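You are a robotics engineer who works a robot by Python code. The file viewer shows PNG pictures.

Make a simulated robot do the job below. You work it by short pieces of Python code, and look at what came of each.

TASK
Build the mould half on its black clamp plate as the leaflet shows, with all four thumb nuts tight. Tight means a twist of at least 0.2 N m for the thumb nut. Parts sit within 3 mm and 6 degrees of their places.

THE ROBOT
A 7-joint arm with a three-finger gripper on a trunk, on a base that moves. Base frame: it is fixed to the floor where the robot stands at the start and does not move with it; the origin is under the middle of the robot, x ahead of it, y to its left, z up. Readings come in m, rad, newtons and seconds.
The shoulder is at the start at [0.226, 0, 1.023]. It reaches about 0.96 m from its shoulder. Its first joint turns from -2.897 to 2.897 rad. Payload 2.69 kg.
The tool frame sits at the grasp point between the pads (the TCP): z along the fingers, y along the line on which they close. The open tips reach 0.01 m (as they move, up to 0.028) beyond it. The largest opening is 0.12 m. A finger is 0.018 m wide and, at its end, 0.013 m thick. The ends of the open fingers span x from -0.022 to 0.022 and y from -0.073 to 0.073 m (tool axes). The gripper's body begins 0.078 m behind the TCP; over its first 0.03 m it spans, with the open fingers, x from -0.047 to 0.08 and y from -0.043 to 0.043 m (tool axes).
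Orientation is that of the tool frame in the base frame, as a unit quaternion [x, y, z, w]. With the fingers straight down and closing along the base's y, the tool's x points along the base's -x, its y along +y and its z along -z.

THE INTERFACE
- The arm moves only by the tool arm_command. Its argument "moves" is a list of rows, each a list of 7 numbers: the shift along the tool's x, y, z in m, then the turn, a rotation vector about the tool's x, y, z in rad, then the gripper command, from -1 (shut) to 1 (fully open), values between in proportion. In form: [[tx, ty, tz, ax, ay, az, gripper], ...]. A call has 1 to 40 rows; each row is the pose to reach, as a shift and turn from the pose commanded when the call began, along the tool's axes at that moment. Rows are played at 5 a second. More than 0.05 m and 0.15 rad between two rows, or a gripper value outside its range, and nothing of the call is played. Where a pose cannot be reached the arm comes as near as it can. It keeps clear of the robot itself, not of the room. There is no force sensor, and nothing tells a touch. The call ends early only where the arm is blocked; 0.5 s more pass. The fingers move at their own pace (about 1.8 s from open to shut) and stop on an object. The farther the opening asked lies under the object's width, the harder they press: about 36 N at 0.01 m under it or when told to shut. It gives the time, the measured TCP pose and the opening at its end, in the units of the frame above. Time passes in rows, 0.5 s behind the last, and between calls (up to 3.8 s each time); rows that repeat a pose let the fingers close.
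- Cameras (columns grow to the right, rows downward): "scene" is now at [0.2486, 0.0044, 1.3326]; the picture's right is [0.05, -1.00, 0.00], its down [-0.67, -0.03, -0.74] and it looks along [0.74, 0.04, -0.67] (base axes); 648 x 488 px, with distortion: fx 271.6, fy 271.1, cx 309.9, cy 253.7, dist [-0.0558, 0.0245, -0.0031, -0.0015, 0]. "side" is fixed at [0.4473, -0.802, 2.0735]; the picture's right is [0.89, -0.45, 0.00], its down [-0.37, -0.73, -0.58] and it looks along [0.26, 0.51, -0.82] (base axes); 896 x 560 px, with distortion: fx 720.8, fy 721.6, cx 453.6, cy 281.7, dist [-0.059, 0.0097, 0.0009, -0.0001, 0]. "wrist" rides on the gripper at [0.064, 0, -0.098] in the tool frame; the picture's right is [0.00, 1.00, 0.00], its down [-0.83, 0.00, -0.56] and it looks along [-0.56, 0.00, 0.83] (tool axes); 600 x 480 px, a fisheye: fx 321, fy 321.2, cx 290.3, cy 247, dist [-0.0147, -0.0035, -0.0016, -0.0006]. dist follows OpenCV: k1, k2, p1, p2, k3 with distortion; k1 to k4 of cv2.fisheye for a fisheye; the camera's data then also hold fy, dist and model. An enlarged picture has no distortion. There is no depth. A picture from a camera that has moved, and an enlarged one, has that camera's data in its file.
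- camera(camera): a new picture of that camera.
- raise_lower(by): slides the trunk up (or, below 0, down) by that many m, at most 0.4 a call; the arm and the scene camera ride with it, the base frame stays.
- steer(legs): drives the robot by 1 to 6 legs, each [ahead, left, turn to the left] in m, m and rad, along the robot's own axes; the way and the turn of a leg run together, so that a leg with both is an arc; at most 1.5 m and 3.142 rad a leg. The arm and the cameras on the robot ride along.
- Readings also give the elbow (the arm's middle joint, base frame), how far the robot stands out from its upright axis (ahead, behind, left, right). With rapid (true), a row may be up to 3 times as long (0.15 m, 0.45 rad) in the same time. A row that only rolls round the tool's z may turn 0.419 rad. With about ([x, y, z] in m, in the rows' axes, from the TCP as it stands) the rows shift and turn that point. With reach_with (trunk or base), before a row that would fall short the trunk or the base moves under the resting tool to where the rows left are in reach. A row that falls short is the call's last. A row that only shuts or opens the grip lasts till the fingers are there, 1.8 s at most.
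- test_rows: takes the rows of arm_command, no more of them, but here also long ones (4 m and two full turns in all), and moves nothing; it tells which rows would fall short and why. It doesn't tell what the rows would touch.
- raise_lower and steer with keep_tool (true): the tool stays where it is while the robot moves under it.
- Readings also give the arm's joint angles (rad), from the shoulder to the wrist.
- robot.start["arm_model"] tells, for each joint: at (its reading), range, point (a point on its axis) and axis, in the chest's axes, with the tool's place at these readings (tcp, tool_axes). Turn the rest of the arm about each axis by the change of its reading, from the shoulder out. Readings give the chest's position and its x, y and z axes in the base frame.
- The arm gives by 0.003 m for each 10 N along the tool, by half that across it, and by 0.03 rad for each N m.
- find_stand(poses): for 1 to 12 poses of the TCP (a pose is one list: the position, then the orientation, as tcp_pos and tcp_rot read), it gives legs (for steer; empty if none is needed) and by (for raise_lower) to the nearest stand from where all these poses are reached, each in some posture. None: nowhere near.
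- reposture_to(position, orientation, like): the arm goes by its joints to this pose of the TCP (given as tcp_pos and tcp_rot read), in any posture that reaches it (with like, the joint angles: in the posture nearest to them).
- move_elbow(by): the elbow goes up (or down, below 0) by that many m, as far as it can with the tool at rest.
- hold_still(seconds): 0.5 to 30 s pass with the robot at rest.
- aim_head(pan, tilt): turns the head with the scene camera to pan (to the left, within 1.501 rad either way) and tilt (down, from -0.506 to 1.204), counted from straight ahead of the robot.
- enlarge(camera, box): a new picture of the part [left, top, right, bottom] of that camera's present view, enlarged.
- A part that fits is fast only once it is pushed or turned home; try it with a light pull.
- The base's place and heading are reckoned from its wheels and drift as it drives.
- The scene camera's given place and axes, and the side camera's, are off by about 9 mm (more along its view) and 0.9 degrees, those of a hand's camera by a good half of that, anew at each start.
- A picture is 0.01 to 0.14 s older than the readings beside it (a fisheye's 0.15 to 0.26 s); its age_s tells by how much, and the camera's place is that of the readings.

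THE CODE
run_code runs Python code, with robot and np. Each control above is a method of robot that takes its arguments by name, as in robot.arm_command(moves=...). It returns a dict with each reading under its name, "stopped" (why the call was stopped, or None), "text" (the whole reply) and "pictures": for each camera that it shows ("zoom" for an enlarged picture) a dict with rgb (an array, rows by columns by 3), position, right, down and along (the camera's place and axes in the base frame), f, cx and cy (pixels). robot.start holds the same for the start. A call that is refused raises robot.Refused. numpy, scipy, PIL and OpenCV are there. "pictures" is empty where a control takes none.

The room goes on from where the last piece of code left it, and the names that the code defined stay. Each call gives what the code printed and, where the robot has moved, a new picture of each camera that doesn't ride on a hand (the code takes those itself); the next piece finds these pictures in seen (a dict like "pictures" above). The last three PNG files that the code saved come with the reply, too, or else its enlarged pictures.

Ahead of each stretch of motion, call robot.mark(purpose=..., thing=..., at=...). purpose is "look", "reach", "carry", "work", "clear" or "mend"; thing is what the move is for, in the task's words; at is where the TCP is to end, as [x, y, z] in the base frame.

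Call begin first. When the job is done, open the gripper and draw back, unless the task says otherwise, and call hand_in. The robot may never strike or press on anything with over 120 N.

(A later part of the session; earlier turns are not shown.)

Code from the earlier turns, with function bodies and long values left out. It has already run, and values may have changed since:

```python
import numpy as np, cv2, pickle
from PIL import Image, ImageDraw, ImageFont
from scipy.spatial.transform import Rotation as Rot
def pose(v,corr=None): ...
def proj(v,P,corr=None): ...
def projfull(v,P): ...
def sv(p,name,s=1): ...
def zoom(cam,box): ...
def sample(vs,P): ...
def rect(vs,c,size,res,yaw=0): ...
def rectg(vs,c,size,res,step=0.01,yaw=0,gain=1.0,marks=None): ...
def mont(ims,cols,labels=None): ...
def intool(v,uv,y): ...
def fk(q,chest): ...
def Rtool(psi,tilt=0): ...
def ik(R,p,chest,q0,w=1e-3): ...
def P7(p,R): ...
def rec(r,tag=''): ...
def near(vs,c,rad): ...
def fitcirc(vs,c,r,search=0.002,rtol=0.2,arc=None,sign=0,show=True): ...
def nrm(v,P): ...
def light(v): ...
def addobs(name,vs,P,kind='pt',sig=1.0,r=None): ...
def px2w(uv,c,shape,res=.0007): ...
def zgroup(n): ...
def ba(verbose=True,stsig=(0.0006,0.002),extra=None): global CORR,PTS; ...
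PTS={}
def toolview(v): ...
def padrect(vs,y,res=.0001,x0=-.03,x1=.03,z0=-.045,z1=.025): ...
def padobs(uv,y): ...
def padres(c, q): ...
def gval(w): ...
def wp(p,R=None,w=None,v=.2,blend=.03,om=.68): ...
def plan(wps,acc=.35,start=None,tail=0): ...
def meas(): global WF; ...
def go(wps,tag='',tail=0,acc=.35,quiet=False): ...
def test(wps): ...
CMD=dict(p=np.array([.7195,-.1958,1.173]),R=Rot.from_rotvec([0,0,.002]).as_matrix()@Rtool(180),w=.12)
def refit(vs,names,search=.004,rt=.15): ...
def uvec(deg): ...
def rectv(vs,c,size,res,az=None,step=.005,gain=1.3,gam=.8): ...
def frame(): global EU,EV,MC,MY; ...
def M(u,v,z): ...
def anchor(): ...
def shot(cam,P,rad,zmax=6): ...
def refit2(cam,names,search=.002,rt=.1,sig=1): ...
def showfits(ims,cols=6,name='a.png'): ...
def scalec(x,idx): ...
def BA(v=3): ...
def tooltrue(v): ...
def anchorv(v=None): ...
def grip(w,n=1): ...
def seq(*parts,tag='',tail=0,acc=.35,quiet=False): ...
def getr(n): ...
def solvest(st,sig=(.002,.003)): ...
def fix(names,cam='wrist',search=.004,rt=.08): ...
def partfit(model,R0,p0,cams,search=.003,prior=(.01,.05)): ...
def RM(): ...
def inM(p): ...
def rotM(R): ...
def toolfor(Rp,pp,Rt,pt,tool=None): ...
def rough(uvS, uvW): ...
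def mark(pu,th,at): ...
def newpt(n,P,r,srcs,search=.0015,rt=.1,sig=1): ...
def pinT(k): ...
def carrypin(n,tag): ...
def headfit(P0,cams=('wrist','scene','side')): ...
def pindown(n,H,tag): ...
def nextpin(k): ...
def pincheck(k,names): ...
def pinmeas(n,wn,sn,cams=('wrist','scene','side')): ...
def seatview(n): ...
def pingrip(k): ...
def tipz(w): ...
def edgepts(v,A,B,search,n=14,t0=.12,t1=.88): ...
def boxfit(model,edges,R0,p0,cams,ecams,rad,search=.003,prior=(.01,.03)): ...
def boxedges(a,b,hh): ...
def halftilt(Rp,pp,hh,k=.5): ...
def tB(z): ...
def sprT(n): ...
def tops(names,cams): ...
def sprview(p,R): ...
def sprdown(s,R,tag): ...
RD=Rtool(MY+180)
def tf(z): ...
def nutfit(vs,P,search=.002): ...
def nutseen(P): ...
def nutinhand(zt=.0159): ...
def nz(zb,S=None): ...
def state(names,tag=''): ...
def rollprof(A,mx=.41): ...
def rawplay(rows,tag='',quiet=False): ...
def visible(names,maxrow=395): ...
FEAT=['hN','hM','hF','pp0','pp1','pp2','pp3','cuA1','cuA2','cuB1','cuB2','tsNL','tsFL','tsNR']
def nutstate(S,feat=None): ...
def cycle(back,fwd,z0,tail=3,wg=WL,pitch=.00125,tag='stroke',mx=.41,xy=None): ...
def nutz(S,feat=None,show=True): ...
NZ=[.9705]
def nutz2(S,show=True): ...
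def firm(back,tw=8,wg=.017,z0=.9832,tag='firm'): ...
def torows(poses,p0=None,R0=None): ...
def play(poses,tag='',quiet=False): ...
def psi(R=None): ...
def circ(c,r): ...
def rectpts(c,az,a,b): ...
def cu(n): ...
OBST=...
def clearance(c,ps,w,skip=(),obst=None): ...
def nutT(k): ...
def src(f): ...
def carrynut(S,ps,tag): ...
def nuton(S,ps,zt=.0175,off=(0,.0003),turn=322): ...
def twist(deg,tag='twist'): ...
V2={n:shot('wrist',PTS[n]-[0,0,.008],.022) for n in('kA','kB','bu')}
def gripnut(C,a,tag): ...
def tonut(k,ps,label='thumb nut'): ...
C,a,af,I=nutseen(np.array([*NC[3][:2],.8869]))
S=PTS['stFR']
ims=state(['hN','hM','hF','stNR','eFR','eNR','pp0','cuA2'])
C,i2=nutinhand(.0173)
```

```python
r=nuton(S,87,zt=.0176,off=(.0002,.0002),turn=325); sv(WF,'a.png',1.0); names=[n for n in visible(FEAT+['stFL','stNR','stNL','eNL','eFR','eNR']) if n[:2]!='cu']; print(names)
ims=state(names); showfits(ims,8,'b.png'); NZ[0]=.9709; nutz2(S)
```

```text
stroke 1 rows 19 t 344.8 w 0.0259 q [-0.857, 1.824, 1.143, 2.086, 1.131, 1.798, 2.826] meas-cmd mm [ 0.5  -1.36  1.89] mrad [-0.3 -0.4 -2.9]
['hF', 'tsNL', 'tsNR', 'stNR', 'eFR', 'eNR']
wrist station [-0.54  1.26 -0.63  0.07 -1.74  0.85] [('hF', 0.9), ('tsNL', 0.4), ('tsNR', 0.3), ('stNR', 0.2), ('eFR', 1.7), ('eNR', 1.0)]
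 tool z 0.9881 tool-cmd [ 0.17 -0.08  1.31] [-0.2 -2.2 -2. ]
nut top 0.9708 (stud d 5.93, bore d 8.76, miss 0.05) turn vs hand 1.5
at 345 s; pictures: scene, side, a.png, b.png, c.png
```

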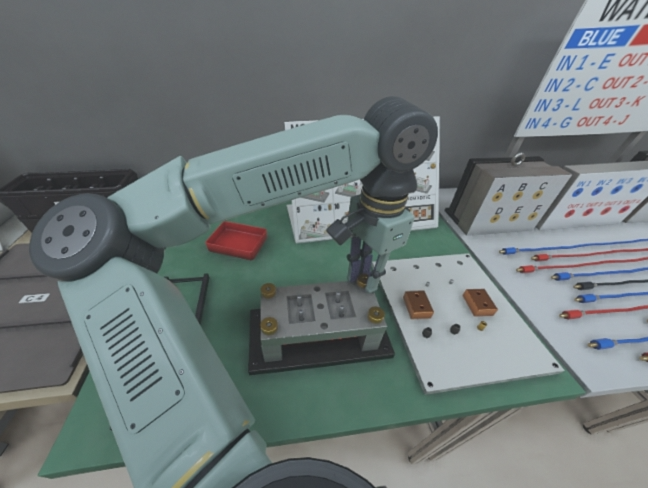

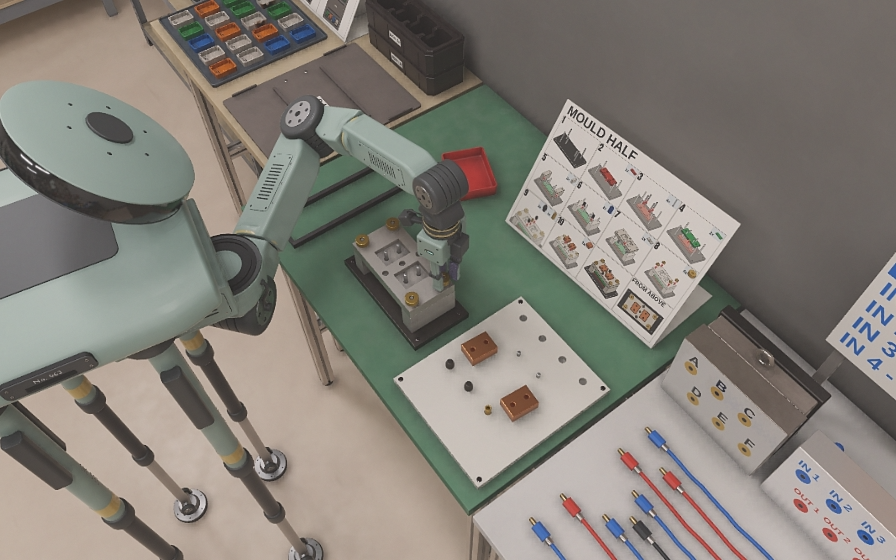

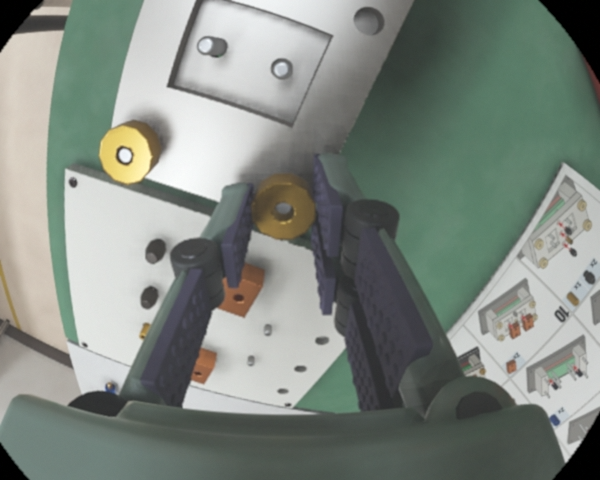

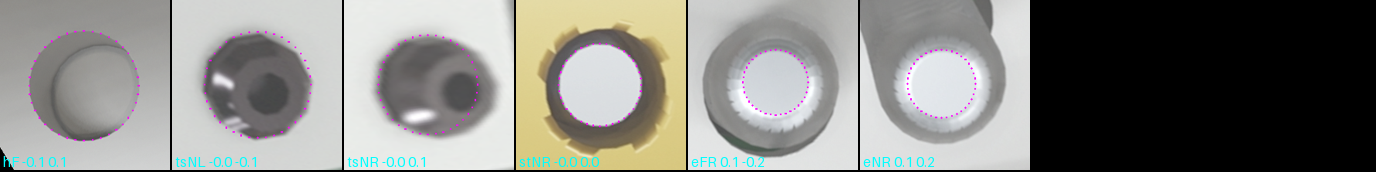

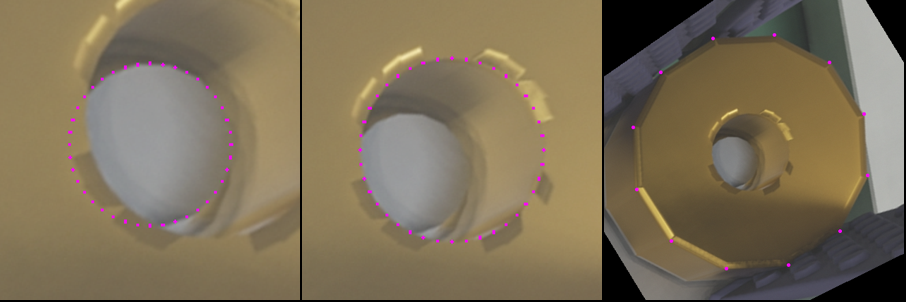

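```python
r=cycle(330,330,.9853,tail=0); r=cycle(330,330,.9846,tail=0); r=cycle(330,330,.9842,tail=0)
r=cycle(210,155,.9840,tail=2,wg=.013,mx=.3,tag='final')
sv(WF,'a.png',1.0); names=[n for n in visible(FEAT+['stFL','stNR','stNL','eNL','eFR','eNR']) if n[:2]!='cu']; print(names)
```

```text
stroke rows 34 t 353.1 w 0.0259 q [-0.859, 1.827, 1.154, 2.089, 1.131, 1.789, 2.827] meas-cmd mm [ 0.37 -0.32  2.2 ] mrad [ 1.3 -0.8 -0.5]
stroke rows 34 t 361.6 w 0.0259 q [-0.838, 1.78, 1.127, 2.089, 1.157, 1.836, 2.812] meas-cmd mm [ 0.74 -0.01 -0.14] mrad [ 2.2  2.1 -8.7]
stroke rows 34 t 369.9 w 0.0259 q [-0.834, 1.772, 1.131, 2.093, 1.164, 1.84, 2.808] meas-cmd mm [ 0.25 -0.72 -0.48] mrad [ 3.7  0.7 -7.2]
final rows 25 t 376.2 w 0.0259 q [-0.869, 1.848, 1.164, 2.093, 1.122, 1.768, 1.868] meas-cmd mm [-0.08 -0.16  0.16] mrad [2.2 1.1 6.9]
['hM', 'hF', 'pp2', 'pp3', 'stNR', 'eFR', 'eNR']
at 376 s; pictures: scene, side, a.png
```

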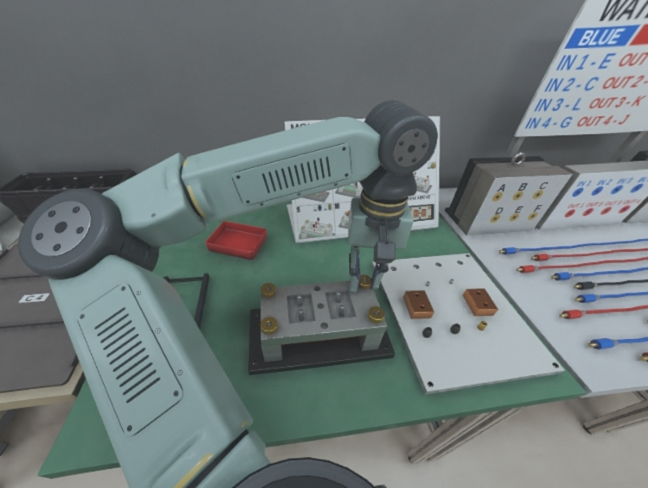

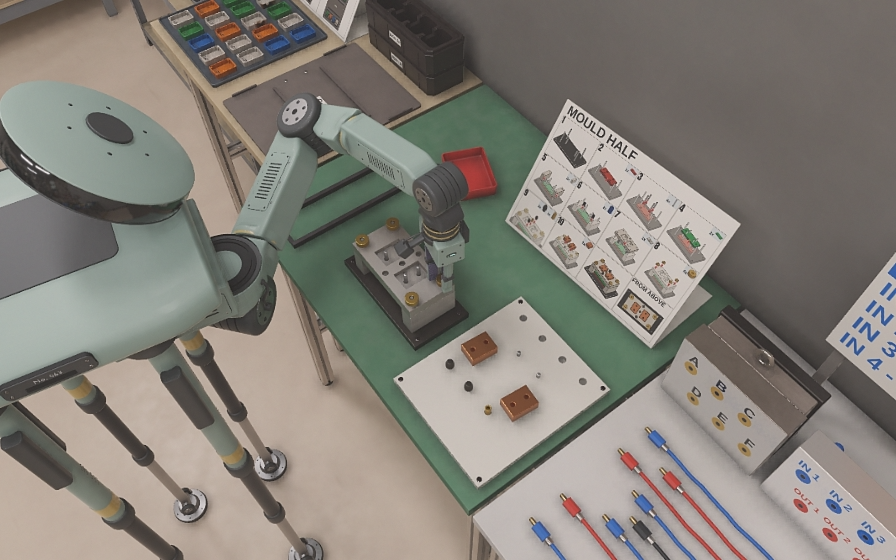

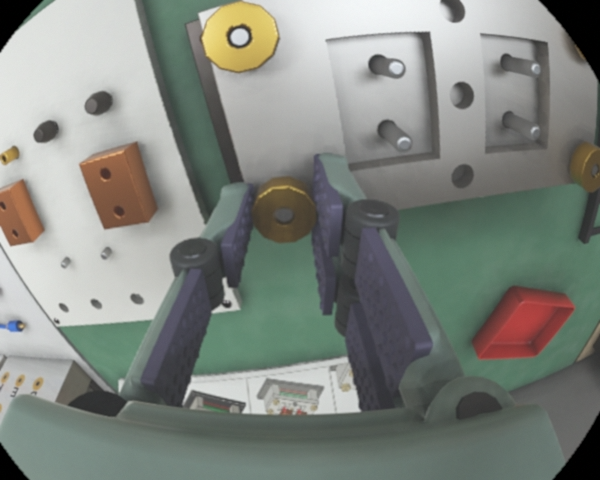

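```python
ims=state(['hM','hF','pp0','pp1','pp2','stNR','eNR','cuA1','cuA2']); showfits(ims,9,'b.png'); NZ[0]=.967; nutz2(S)
```

```text
wrist station [-0.86 -1.23 -0.08  1.3  -1.86 15.93] [('hM', 0.3), ('hF', 0.3), ('pp0', 3.0), ('pp1', 0.3), ('pp2', 0.1), ('stNR', 0.4), ('eNR', 0.2), ('cuA1', 0.7), ('cuA2', 0.5)]
 tool z 0.9837 tool-cmd [-0.66 -0.28  0.19] [ 3.4 -0.7 22.8]
nut top 0.9667 (stud d 5.91, bore d 8.66, miss 0.06) turn vs hand 5.1
at 376 s; pictures: b.png, c.png
```

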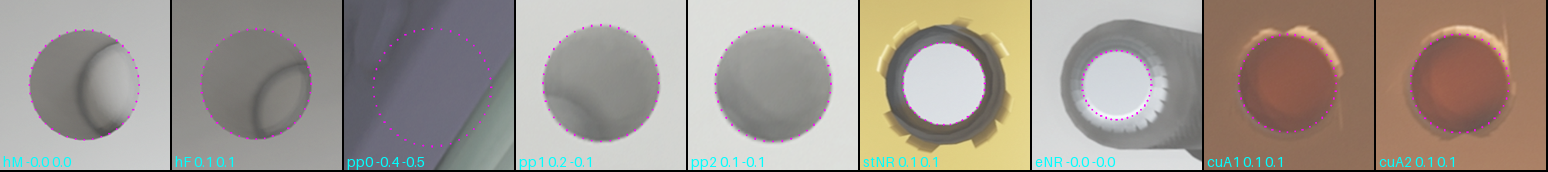

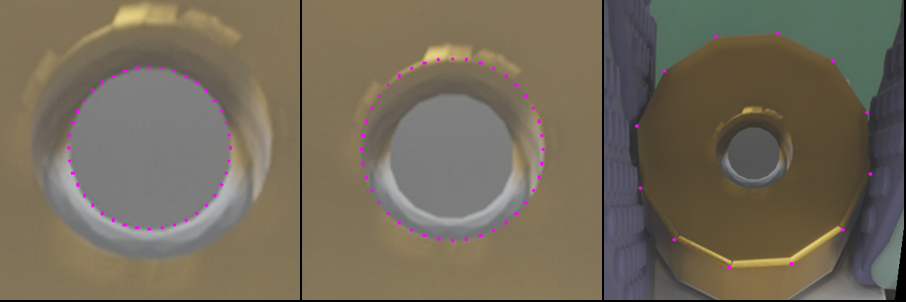

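```python
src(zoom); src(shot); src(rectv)
ims=[]
for box in ([500,195,570,255],[540,222,610,282],[575,250,645,310],[605,280,675,340]):
    r=robot.enlarge(camera='side',box=box); ims.append(Image.fromarray(r['pictures']['zoom']['rgb']))
print([i.size for i in ims])
sv(mont([i.resize((600,514)) for i in ims],2),'a.png')
```

```text
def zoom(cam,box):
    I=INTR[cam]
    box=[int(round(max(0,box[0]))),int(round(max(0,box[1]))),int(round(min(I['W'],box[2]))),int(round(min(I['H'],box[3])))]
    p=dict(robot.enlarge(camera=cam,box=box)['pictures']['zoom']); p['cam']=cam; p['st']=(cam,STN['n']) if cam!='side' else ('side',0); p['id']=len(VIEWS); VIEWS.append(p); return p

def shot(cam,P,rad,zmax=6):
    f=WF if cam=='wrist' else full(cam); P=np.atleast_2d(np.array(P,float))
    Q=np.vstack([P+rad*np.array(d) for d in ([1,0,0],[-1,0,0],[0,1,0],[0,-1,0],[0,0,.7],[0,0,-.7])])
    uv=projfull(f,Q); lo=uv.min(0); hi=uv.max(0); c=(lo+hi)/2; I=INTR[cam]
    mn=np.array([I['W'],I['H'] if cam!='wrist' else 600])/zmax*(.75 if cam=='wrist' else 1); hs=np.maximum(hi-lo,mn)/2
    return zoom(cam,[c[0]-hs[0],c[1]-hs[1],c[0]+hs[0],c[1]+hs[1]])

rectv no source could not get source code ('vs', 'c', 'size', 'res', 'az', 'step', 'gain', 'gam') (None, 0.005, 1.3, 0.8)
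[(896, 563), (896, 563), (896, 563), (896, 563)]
at 376 s; pictures: a.png
```

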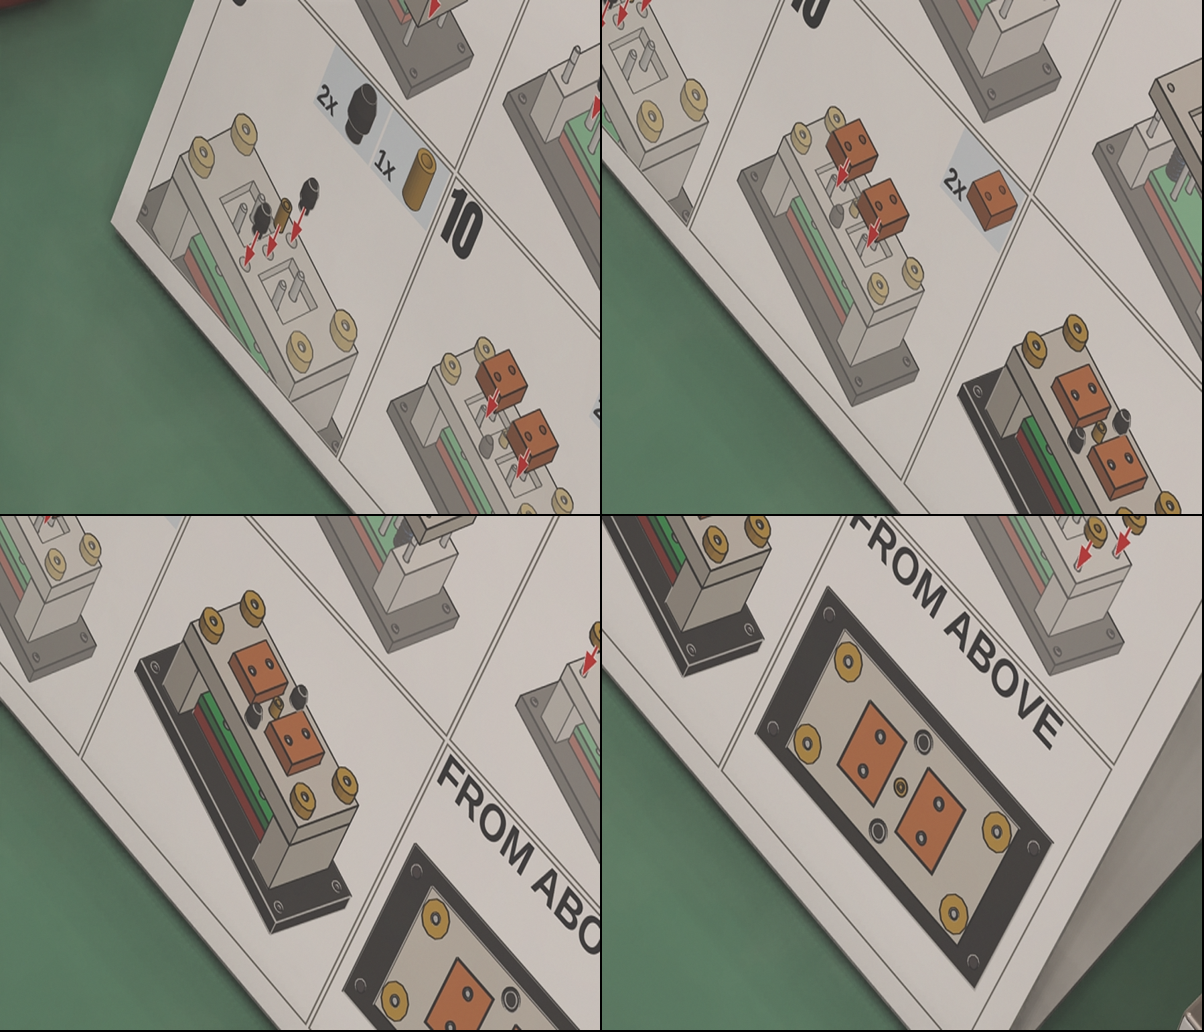

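```python
print(tipz(.0165),tipz(.012),tipz(.03),PTS['kA'],PTS['kB'],PTS['bu'],getr('kA'),getr('bu'))
anchorv(); CMD['R']=Rot.from_rotvec([0,0,-.022]).as_matrix()@CMD['R']   # the picture held the wind-up
p=CMD['p'].copy(); mark('clear','thumb nut',p+[0,0,.04]); seq(('g',.038,1),quiet=True)
g=np.array([*PTS['kA'][:2],.8757+tipz(.0165)]); mark('reach','locating pin',g)
b=g+[0,0,.10]; b[:2]+=.02*(p-g)[:2]/np.linalg.norm((p-g)[:2])
r=go([wp(p+[0,0,.02],v=.1,blend=.003),wp(p+[0,0,.045],blend=.02),wp(b+[0,0,.02],RD,w=.031,blend=.04),wp(g+[0,0,.03],blend=.01),wp(g,v=.08)],'at kA',tail=3)
sv(WF,'a.png',1.3); print(visible(FEAT+['kB','bu','stNR','stFR']))
```

```text
0.027328724071902975 0.026945398463323667 0.027959653101064554 [ 0.7319 -0.2165  0.8918] [ 0.7416 -0.2736  0.8917] [ 0.7514 -0.3307  0.888 ] 0.005441388986517699 0.005894418515153933
at kA rows 15 t 380.1 w 0.0304 q [-0.538, 1.874, 1.386, 2.175, 1.216, 1.539, 1.323] 
  meas-cmd mm [-0.39 -0.92  1.49] mrad [-5.2  2.  -6.8]
['cuA1', 'cuA2', 'cuB1', 'cuB2', 'bu']
at 380 s; pictures: scene, side, a.png
```

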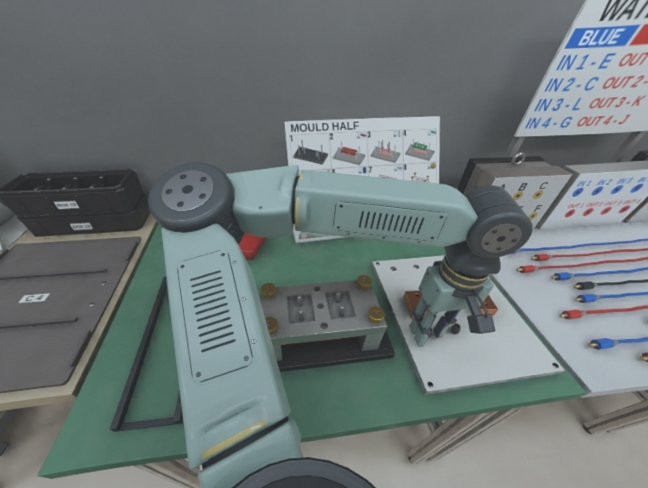

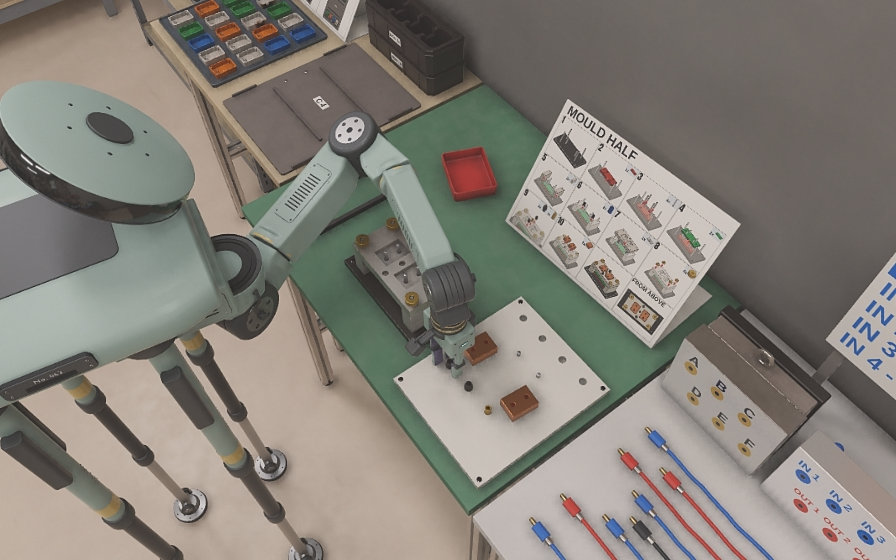

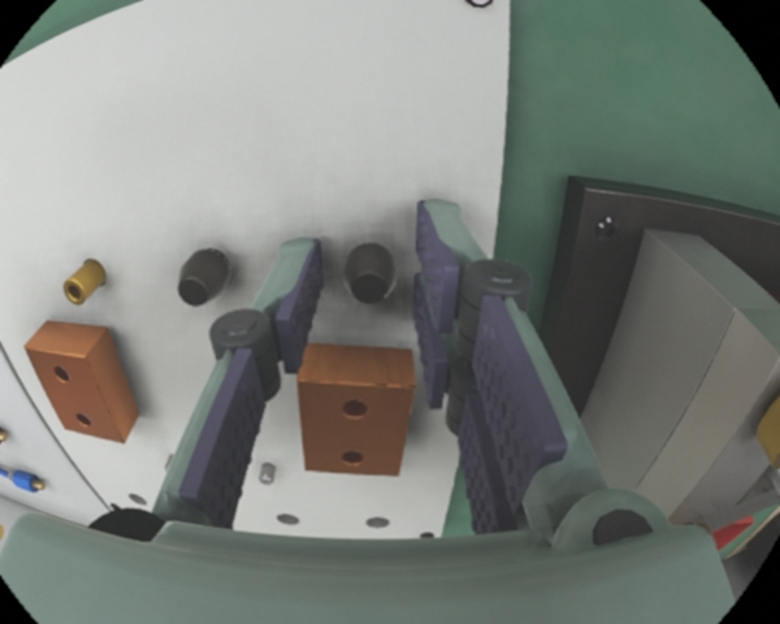

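```python
ims=state(['cuA1','cuA2','cuB1','cuB2','pp0','pp1','bu','kB'])
p,R=tooltrue(WF); v=shot('wrist',PTS['kA']-[0,0,.008],.018)
Ct,rt,e,I1=fitcirc(v,PTS['kA'],.005,.001,.15); print('top',Ct,rt*2000,R.T@(Ct-p)*1000)
Cs,rs,e,I2=fitcirc(v,[*Ct[:2],.874],.0084,.001,.1,arc=(110,270)); print('shoulder',Cs,rs*2000,R.T@(Cs-p)*1000)
showfits(ims+[(I1,'top'),(I2,'sh')],5,'b.png'); sv(Image.fromarray(v['rgb']),'a.png')
```

```text
wrist station [-0.3   0.25 -0.71  0.54  0.12  0.81] [('cuA1', 0.2), ('cuA2', 0.2), ('cuB1', 0.3), ('cuB2', 0.4), ('pp0', 0.1), ('pp1', 0.3), ('bu', 0.9), ('kB', 0.3)]
 tool z 0.9038 tool-cmd [-0.71 -0.57  0.78] [-4.6  2.1 -6. ]
top [ 0.7318 -0.2164  0.8918] 11.304491985350275 [-0.8163  0.6083 11.9551]
shoulder [ 0.7334 -0.2161  0.874 ] 17.110616075723424 [-2.41    0.6873 29.7962]
at 380 s; pictures: b.png, a.png
```

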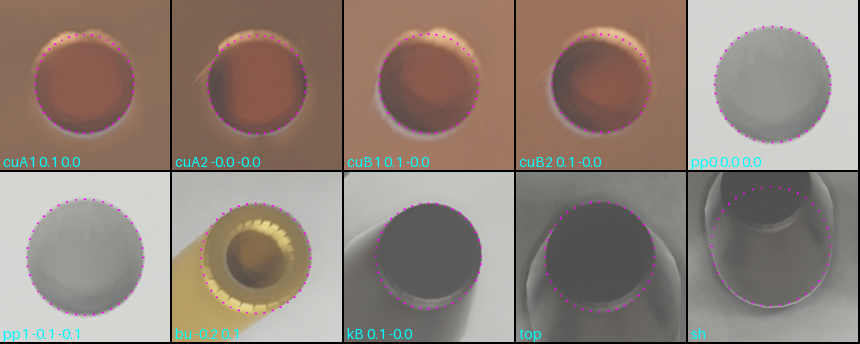

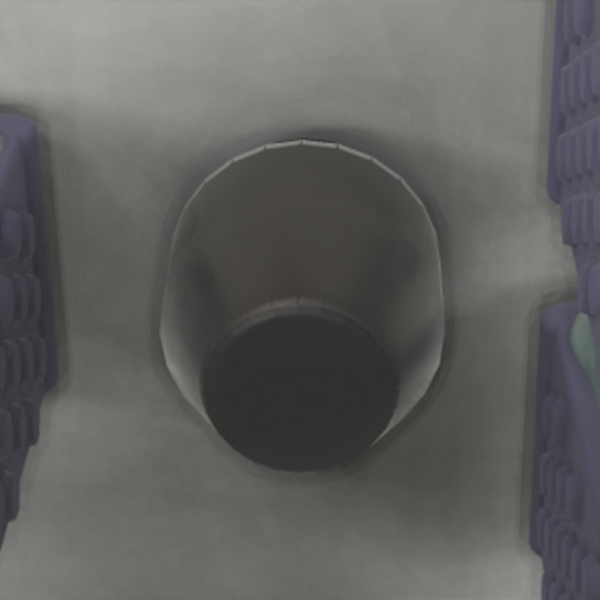

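```python
from PIL import ImageDraw
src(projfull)
def proj1(v,P):
    R_,t=pose(v); Q=(np.atleast_2d(P)-t)@R_
    return None
def rings(v,C,spec,sc=1.5):
    I=Image.fromarray(np.clip((v['rgb']/255.)**.6*255,0,255).astype('uint8')); I=I.resize((int(I.width*sc),int(I.height*sc)),Image.BICUBIC); d=ImageDraw.Draw(I)
    for (z,r_,col) in spec:
        a=np.radians(np.arange(0,360,6)); P=np.c_[C[0]+r_*np.cos(a),C[1]+r_*np.sin(a),np.full(len(a),z)]
        for u_,v_ in (proj(v,P)+.5)*sc: d.ellipse([u_-1,v_-1,u_+1,v_+1],fill=col)
    return I
spec=[(.8765,.0085,'red'),(.883,.0085,'cyan'),(.8918,.0055,'yellow'),(.872,.0063,'lime')]
vs=shot('side',PTS['kB']-[0,0,.008],.015); 
sv(mont([rings(v,Ct,spec,1.2),rings(V2['kB'],PTS['kB'],spec,1.2)],2),'a.png')
```

```text
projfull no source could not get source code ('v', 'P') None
at 380 s; pictures: a.png
```

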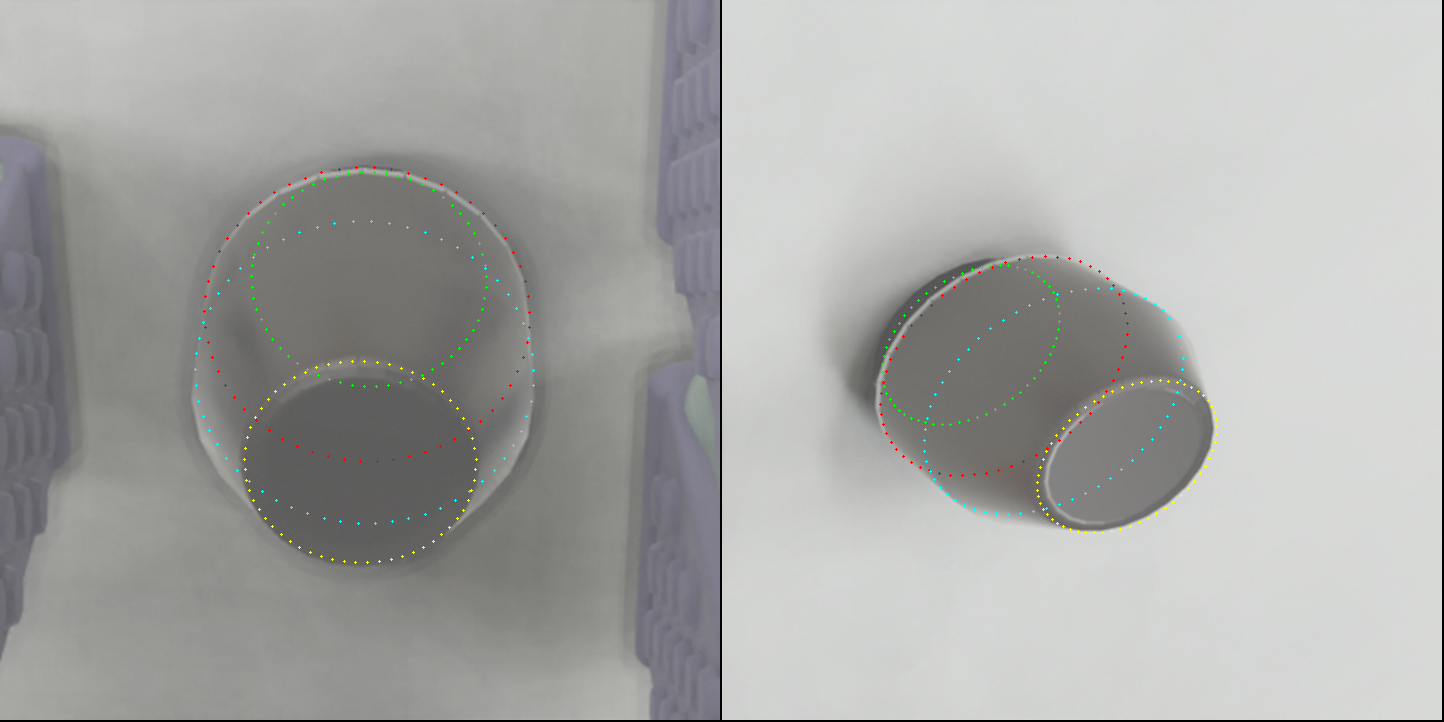

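```python
def gripround(C,z,d,tag,R0=None,oy=.0005):
    anchorv(); R0=RD if R0 is None else R0; g=np.array([C[0],C[1],z])-R0@[0,oy,0]
    r=play([(g,R0,CMD['w']-.002),(g,R0,d-.013),(g,R0,d-.013)],tag,quiet=True); print(tag,r['width']); assert d-.005<r['width']<d+.003
def carryround(H,label,tag,zh=.999):
    g=CMD['p'].copy(); hv=np.array([H[0],H[1],zh]); mark('carry',label,hv-[0,0,.018])
    return go([wp(g+[0,0,.022],v=.07,blend=.004),wp([g[0],g[1],1.04],blend=.05),wp(hv+[0,0,.035],blend=.025),wp(hv,v=.07)],tag,tail=3)
gripround(Ct,.9045,.017,'grip kA'); r=carryround(PTS['hF'],'locating pin','kA hover'); sv(WF,'a.png',1.3); print(visible(FEAT+['stNR','stFR','stNL','stFL','eFL','eFR','eNL','eNR']))
```

```text
grip kA 0.0154
kA hover rows 18 t 385.1 w 0.0154 q [-1.126, 1.857, 1.1, 2.128, 1.068, 1.796, 1.848] 
  meas-cmd mm [ 0.97 -0.87  0.15] mrad [3.2 1.4 3.2]
['hN', 'hM', 'pp0', 'pp1', 'cuA1', 'cuA2', 'tsFL', 'stNR', 'stFR', 'stNL', 'stFL', 'eFL', 'eFR', 'eNL', 'eNR']
at 385 s; pictures: scene, side, a.png
```

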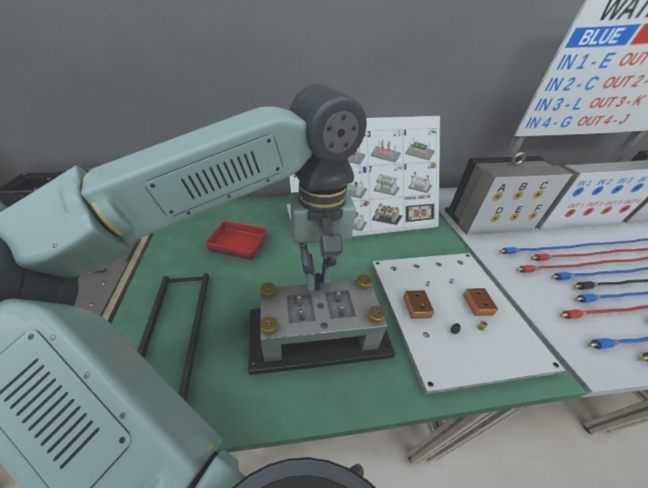

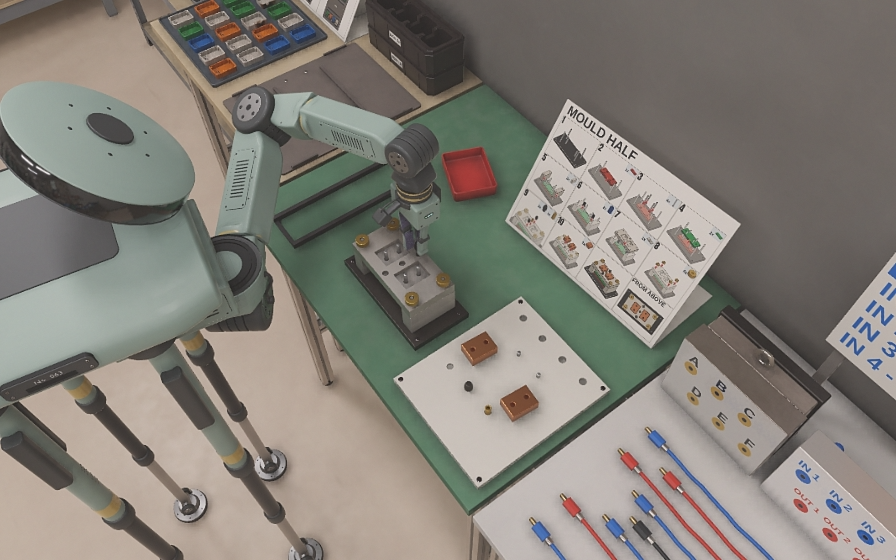

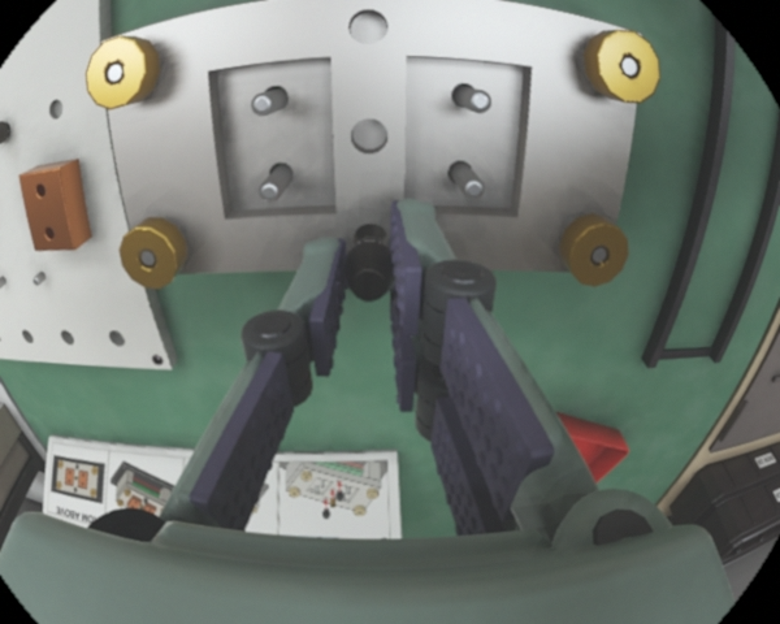

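```python
ims=state(['hN','hM','stNR','stFR','stNL','stFL','pp0','pp1']); p,R=tooltrue(WF); ims2=fix(['stNR','stNL','stFL','stFR','hN','pp0','pp3','tsNL','tsNR'],cam='scene',search=.003)
Pk=p+R@[0,.0005,.028]; vw=shot('wrist',Pk,.02); vs=shot('scene',Pk,.02); vd=shot('side',Pk,.02)
def ringsT(v,spec,off=(0,.0005),sc=1.,crop=None):
    I=Image.fromarray(np.clip((v['rgb']/255.)**.6*255,0,255).astype('uint8')); I=I.resize((int(I.width*sc),int(I.height*sc)),Image.BICUBIC); d=ImageDraw.Draw(I); p,R=tooltrue(WF)
    for (z,r_,col) in spec:
        a=np.radians(np.arange(0,360,8)); P=p+np.c_[off[0]+r_*np.cos(a),off[1]+r_*np.sin(a),np.full(len(a),z)]@R.T
        for u_,v_ in (proj(v,P)+.5)*sc: d.ellipse([u_-1,v_-1,u_+1,v_+1],fill=col)
    if crop:
        c=(proj(v,p+R@[0,0,.028])[0]+.5)*sc; I=I.crop([int(c[0]-crop),int(c[1]-crop),int(c[0]+crop),int(c[1]+crop)])
    return I
sp=[(.0127,.0055,'yellow'),(.028,.0085,'red'),(.0385,.006,'lime')]
sv(mont([ringsT(vw,sp,sc=1.),ringsT(vs,sp,sc=4,crop=300),ringsT(vd,sp,sc=4,crop=300)],3),'a.png')
```

```text
wrist station [-0.49  0.55 -0.47 -0.58  0.44 -1.27] [('hN', 0.3), ('hM', 0.8), ('stNR', 0.3), ('stFR', 0.3), ('stNL', 0.5), ('stFL', 0.3), ('pp0', 0.4), ('pp1', 0.2)]
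 tool z 0.9986 tool-cmd [ 0.45 -0.45 -0.36] [2.6 1.8 1.9]
scene station [ 0.15  0.23 -0.1  -0.83  0.26 -0.67] [('stNR', 0.1), ('stNL', 0.2), ('stFL', 0.2), ('stFR', 0.2), ('hN', 0.6), ('pp0', 0.3), ('pp3', 0.0), ('tsNL', 0.2), ('tsNR', 0.2)]
Traceback (most recent call last):
  File "code127", line 12, in <module>
    sv(mont([ringsT(vw,sp,sc=1.),ringsT(vs,sp,sc=4,crop=300),ringsT(vd,sp,sc=4,crop=300)],3),'a.png')
                                 ~~~~~~^^^^^^^^^^^^^^^^^^^^^
  File "code127", line 9, in ringsT
    c=(proj(v,p+R@[0,0,.028])[0]+.5)*sc; I=I.crop([int(c[0]-crop),int(c[1]-crop),int(c[0]+crop),int(c[1]+crop)])
                                                       ~^^^
IndexError: invalid index to scalar variable.
at 385 s; pictures: 1401_zoom.png, 1403_zoom.png, 1405_zoom.png
```

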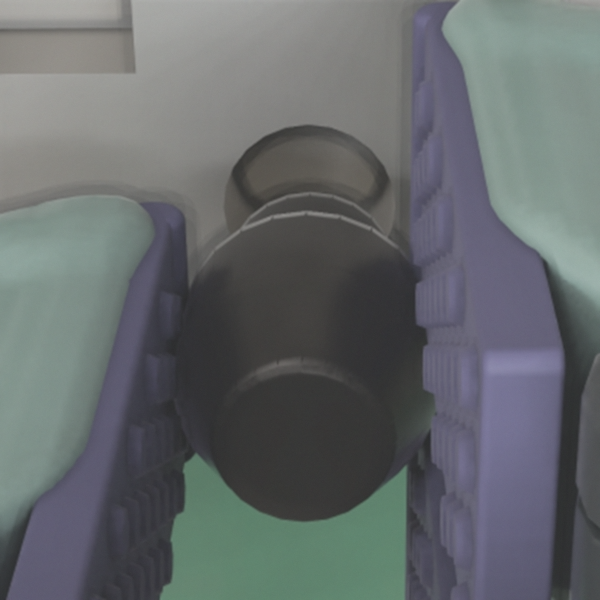

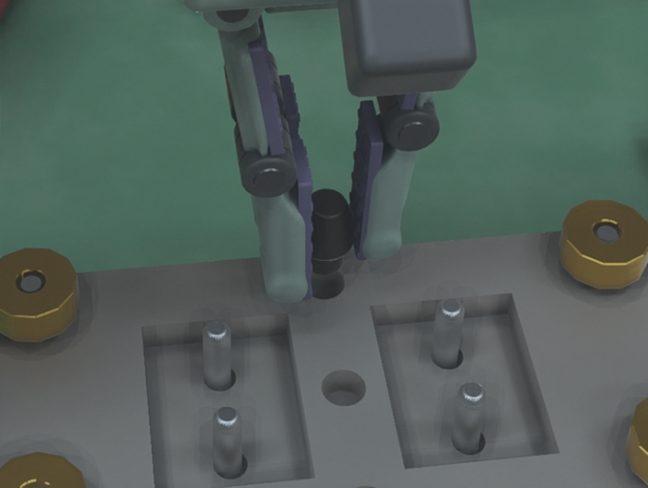

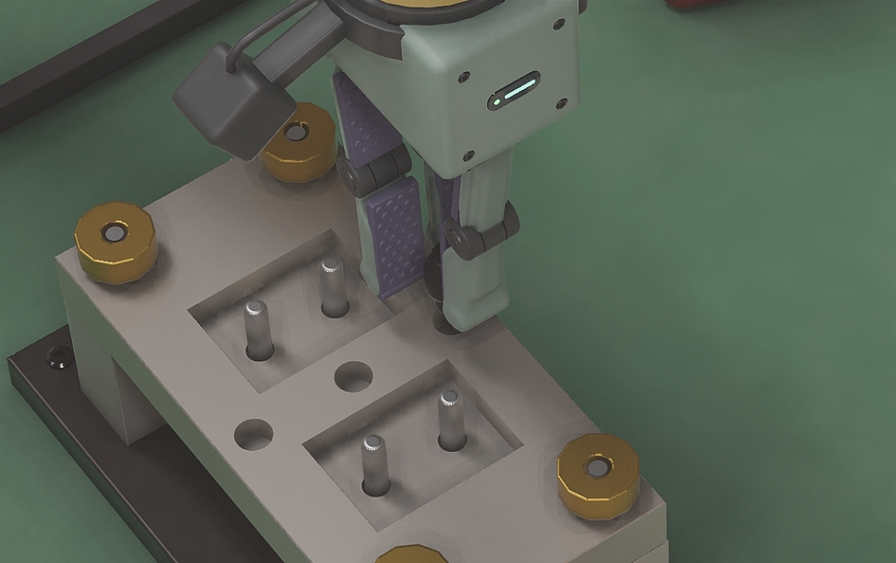

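```python
def ringsT(v,spec,off=(0,.0005),sc=1.,crop=None):
    I=Image.fromarray(np.clip((v['rgb']/255.)**.6*255,0,255).astype('uint8')); I=I.resize((int(I.width*sc),int(I.height*sc)),Image.BICUBIC); d=ImageDraw.Draw(I); p,R=tooltrue(WF)
    for (z,r_,col) in spec:
        a=np.radians(np.arange(0,360,8)); P=p+np.c_[off[0]+r_*np.cos(a),off[1]+r_*np.sin(a),np.full(len(a),z)]@R.T
        for u_,v_ in (proj(v,P)+.5)*sc: d.ellipse([u_-1,v_-1,u_+1,v_+1],fill=col)
    if crop:
        c=(np.ravel(proj(v,p+R@[0,0,.028]))+.5)*sc; I=I.crop([int(c[0]-crop),int(c[1]-crop),int(c[0]+crop),int(c[1]+crop)])
    return I
def inT(P): p,R=tooltrue(WF); return (R.T@(P-p)*1000).round(2)
p,R=tooltrue(WF)
Ct,rt,e,I1=fitcirc(vw,p+R@[0,.0005,.0127],.0056,.001,.1); print('top',inT(Ct),rt*2000)
Cs,rs,e,I2=fitcirc(vw,p+R@[0,.0005,.0282],.0084,.0008,.02,arc=(130,250)); print('shoulder',inT(Cs),rs*2000)
Cb,rb,e,I3=fitcirc(vw,p+R@[0,.0005,.0362],.0059,.0008,.02,arc=(145,235)); print('stem',inT(Cb),rb*2000)
Ch,rh,e,I4=fitcirc(vw,PTS['hF'],.0063,.0008,.02,arc=(100,280)); print('hole',inT(Ch),rh*2000,(Ch-PTS['hF'])*1000)
sp=[(.0127,.0055,'yellow'),(.0282,.0085,'red'),(.0362,.006,'lime')]
sv(mont([ringsT(vw,sp,sc=1.),ringsT(vs,sp,sc=4,crop=300),ringsT(vd,sp,sc=4,crop=300)],3),'a.png'); showfits([(I1,'t'),(I2,'s'),(I3,'b'),(I4,'h')],4,'b.png')
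```

```text
top [-0.44  0.57 12.7 ] 11.338875612795015
shoulder [ 0.48  0.61 28.2 ] 15.084545920503352
stem [ 0.46  0.38 36.2 ] 10.873096246116994
hole [ 0.4   0.38 46.64] 12.690245440221455 [-0.0981 -0.0264  0.    ]
at 385 s; pictures: a.png, b.png
```

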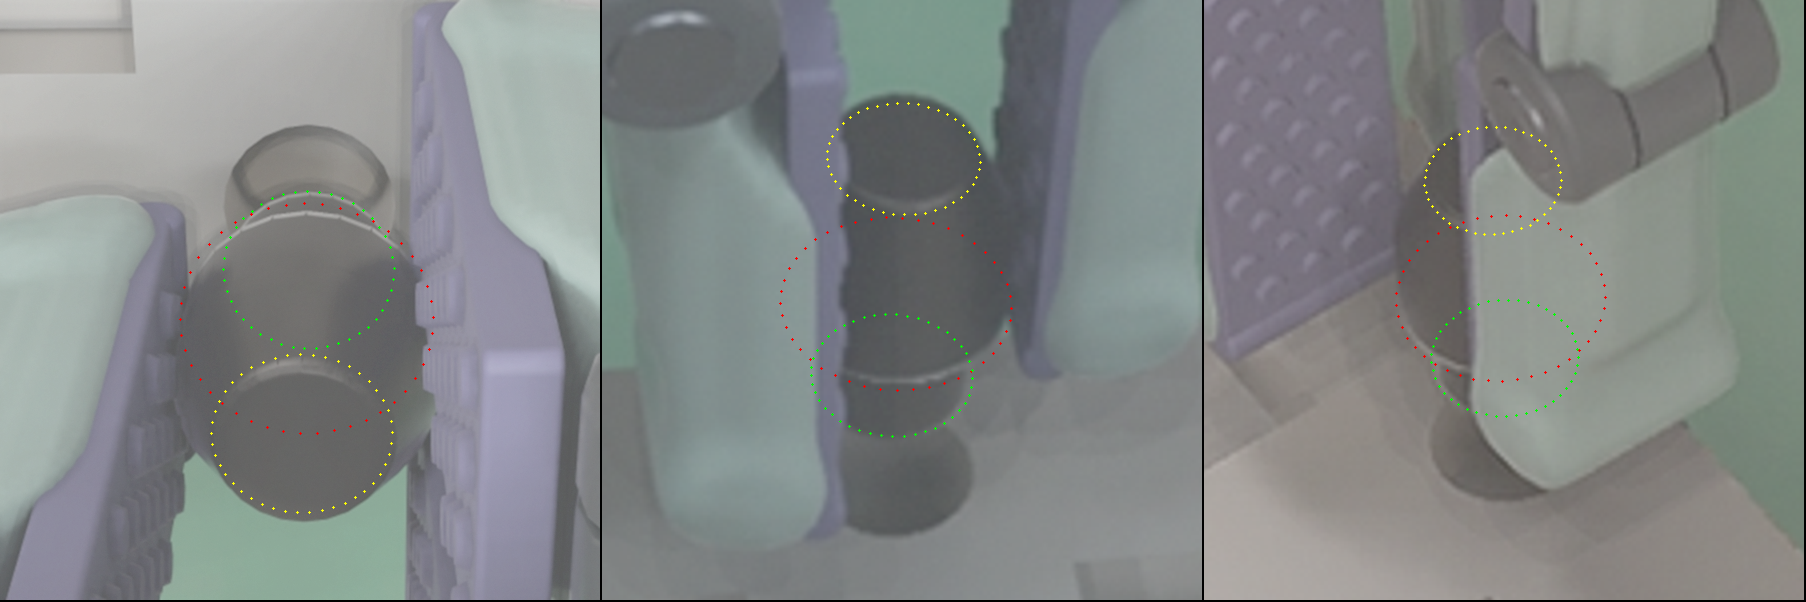

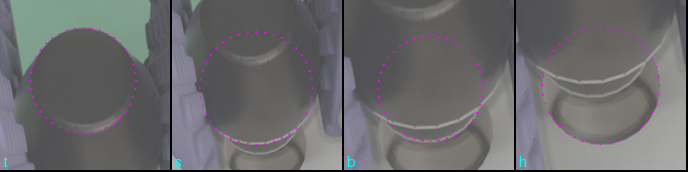

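```python
def insertround(H,off,z_in,z_end,tag):
    anchorv(); o=RD@np.array([off[0],off[1],0.]); T=lambda z: np.array([H[0],H[1],z])-o
    return go([wp(T(z_in+.003),RD,v=.025,blend=.001),wp(T(z_end),v=.018)],tag,tail=3)
r=insertround(PTS['hF'],(0,.0005),.9885,.9775,'kA in')
ims=state(['hM','stNR','stFR','stNL','stFL','pp0','pp1']); p,R=tooltrue(WF); fix(['stNR','stNL','stFL','stFR','hN','pp0','pp3','tsNL','tsNR'],cam='scene',search=.003)
Pk=p+R@[0,.0005,.022]; vw=shot('wrist',Pk,.02); vs=shot('scene',Pk,.02); vd=shot('side',Pk,.02)
sp=[(.968,.0055,'yellow'),(.9525,.0085,'red')]
def cropat(I,v,P,sc,crop): c=(np.ravel(proj(v,P))+.5)*sc; return I.crop([int(c[0]-crop),int(c[1]-crop),int(c[0]+crop),int(c[1]+crop)])
H=PTS['hF']; sv(mont([rings(vw,H,sp,1.),cropat(rings(vs,H,sp,4),vs,Pk,4,300),cropat(rings(vd,H,sp,4),vd,Pk,4,300)],3),'a.png')
```

```text
kA in rows 9 t 387.0 w 0.0154 q [-1.131, 1.831, 1.131, 2.161, 1.103, 1.773, 1.841] 
  meas-cmd mm [ 0.38 -1.18  3.34] mrad [ 1.3 -0.5  2.9]
wrist station [-0.71  1.29 -0.06  0.31  0.14 -1.33] [('hM', 0.8), ('stNR', 0.2), ('stFR', 0.5), ('stNL', 0.4), ('stFL', 0.2), ('pp0', 0.1), ('pp1', 0.1)]
 tool z 0.9808 tool-cmd [-0.34  0.06  3.28] [ 1.6 -0.4  1.6]
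scene station [ 0.12  0.25 -0.16 -0.68  0.17 -0.69] [('stNR', 0.1), ('stNL', 0.2), ('stFL', 0.2), ('stFR', 0.2), ('hN', 0.6), ('pp0', 0.2), ('pp3', 0.1), ('tsNL', 0.2), ('tsNR', 0.1)]
at 387 s; pictures: scene, side, a.png
```

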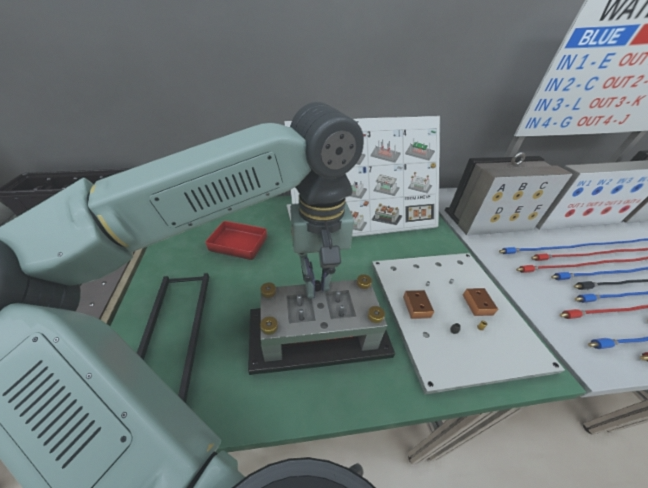

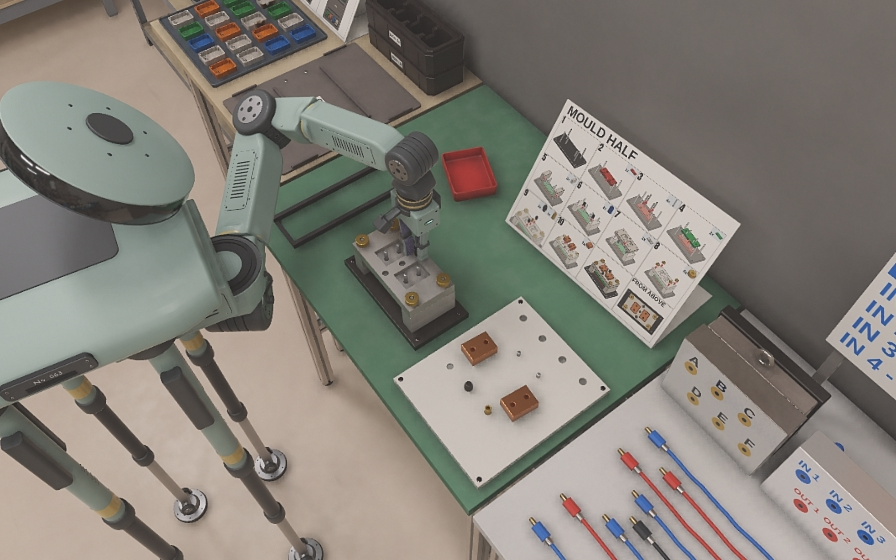

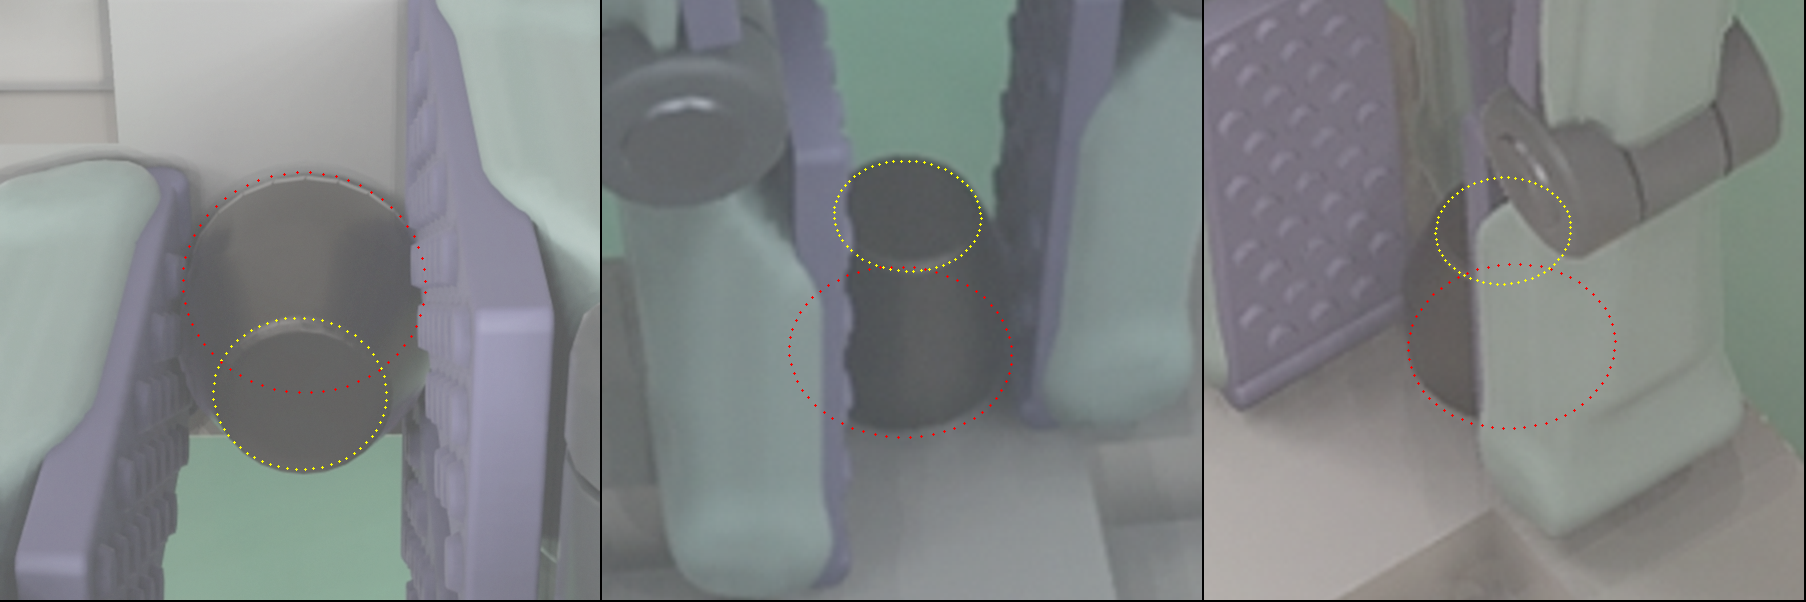

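```python
def letgo(w,label):
    p,R=tooltrue(WF); q=np.array([*CMD['p'][:2],p[2]]); mark('clear',label,q+[0,0,.04])
    play([(q,CMD['R'],CMD['w']),(q,CMD['R'],w)],'let go',quiet=True); return q
def toround(p,g,w,label,tag,R=None):
    mark('reach',label,g); a=p+[0,0,.045]; b=g+[0,0,.115]; b[:2]+=.02*(p-g)[:2]/np.linalg.norm((p-g)[:2])
    return go([wp(p+[0,0,.02],v=.1,blend=.003),wp(a,blend=.02),wp(b,RD if R is None else R,w=w,blend=.05),wp(g+[0,0,.03],blend=.01),wp(g,v=.08)],tag,tail=3)
q=letgo(.024,'locating pin'); r=toround(q,np.array([*PTS['kB'][:2],.9045]),.031,'locating pin','at kB')
sv(WF,'a.png',1.3); print(visible(FEAT+['bu','stNR','stFR']))
```

```text
at kB rows 18 t 391.4 w 0.0305 q [-0.365, 1.888, 1.44, 2.039, 1.23, 1.538, 1.286] 
  meas-cmd mm [-0.36  0.83  2.97] mrad [-2.6  0.1  3.2]
[]
at 391 s; pictures: scene, side, a.png
```

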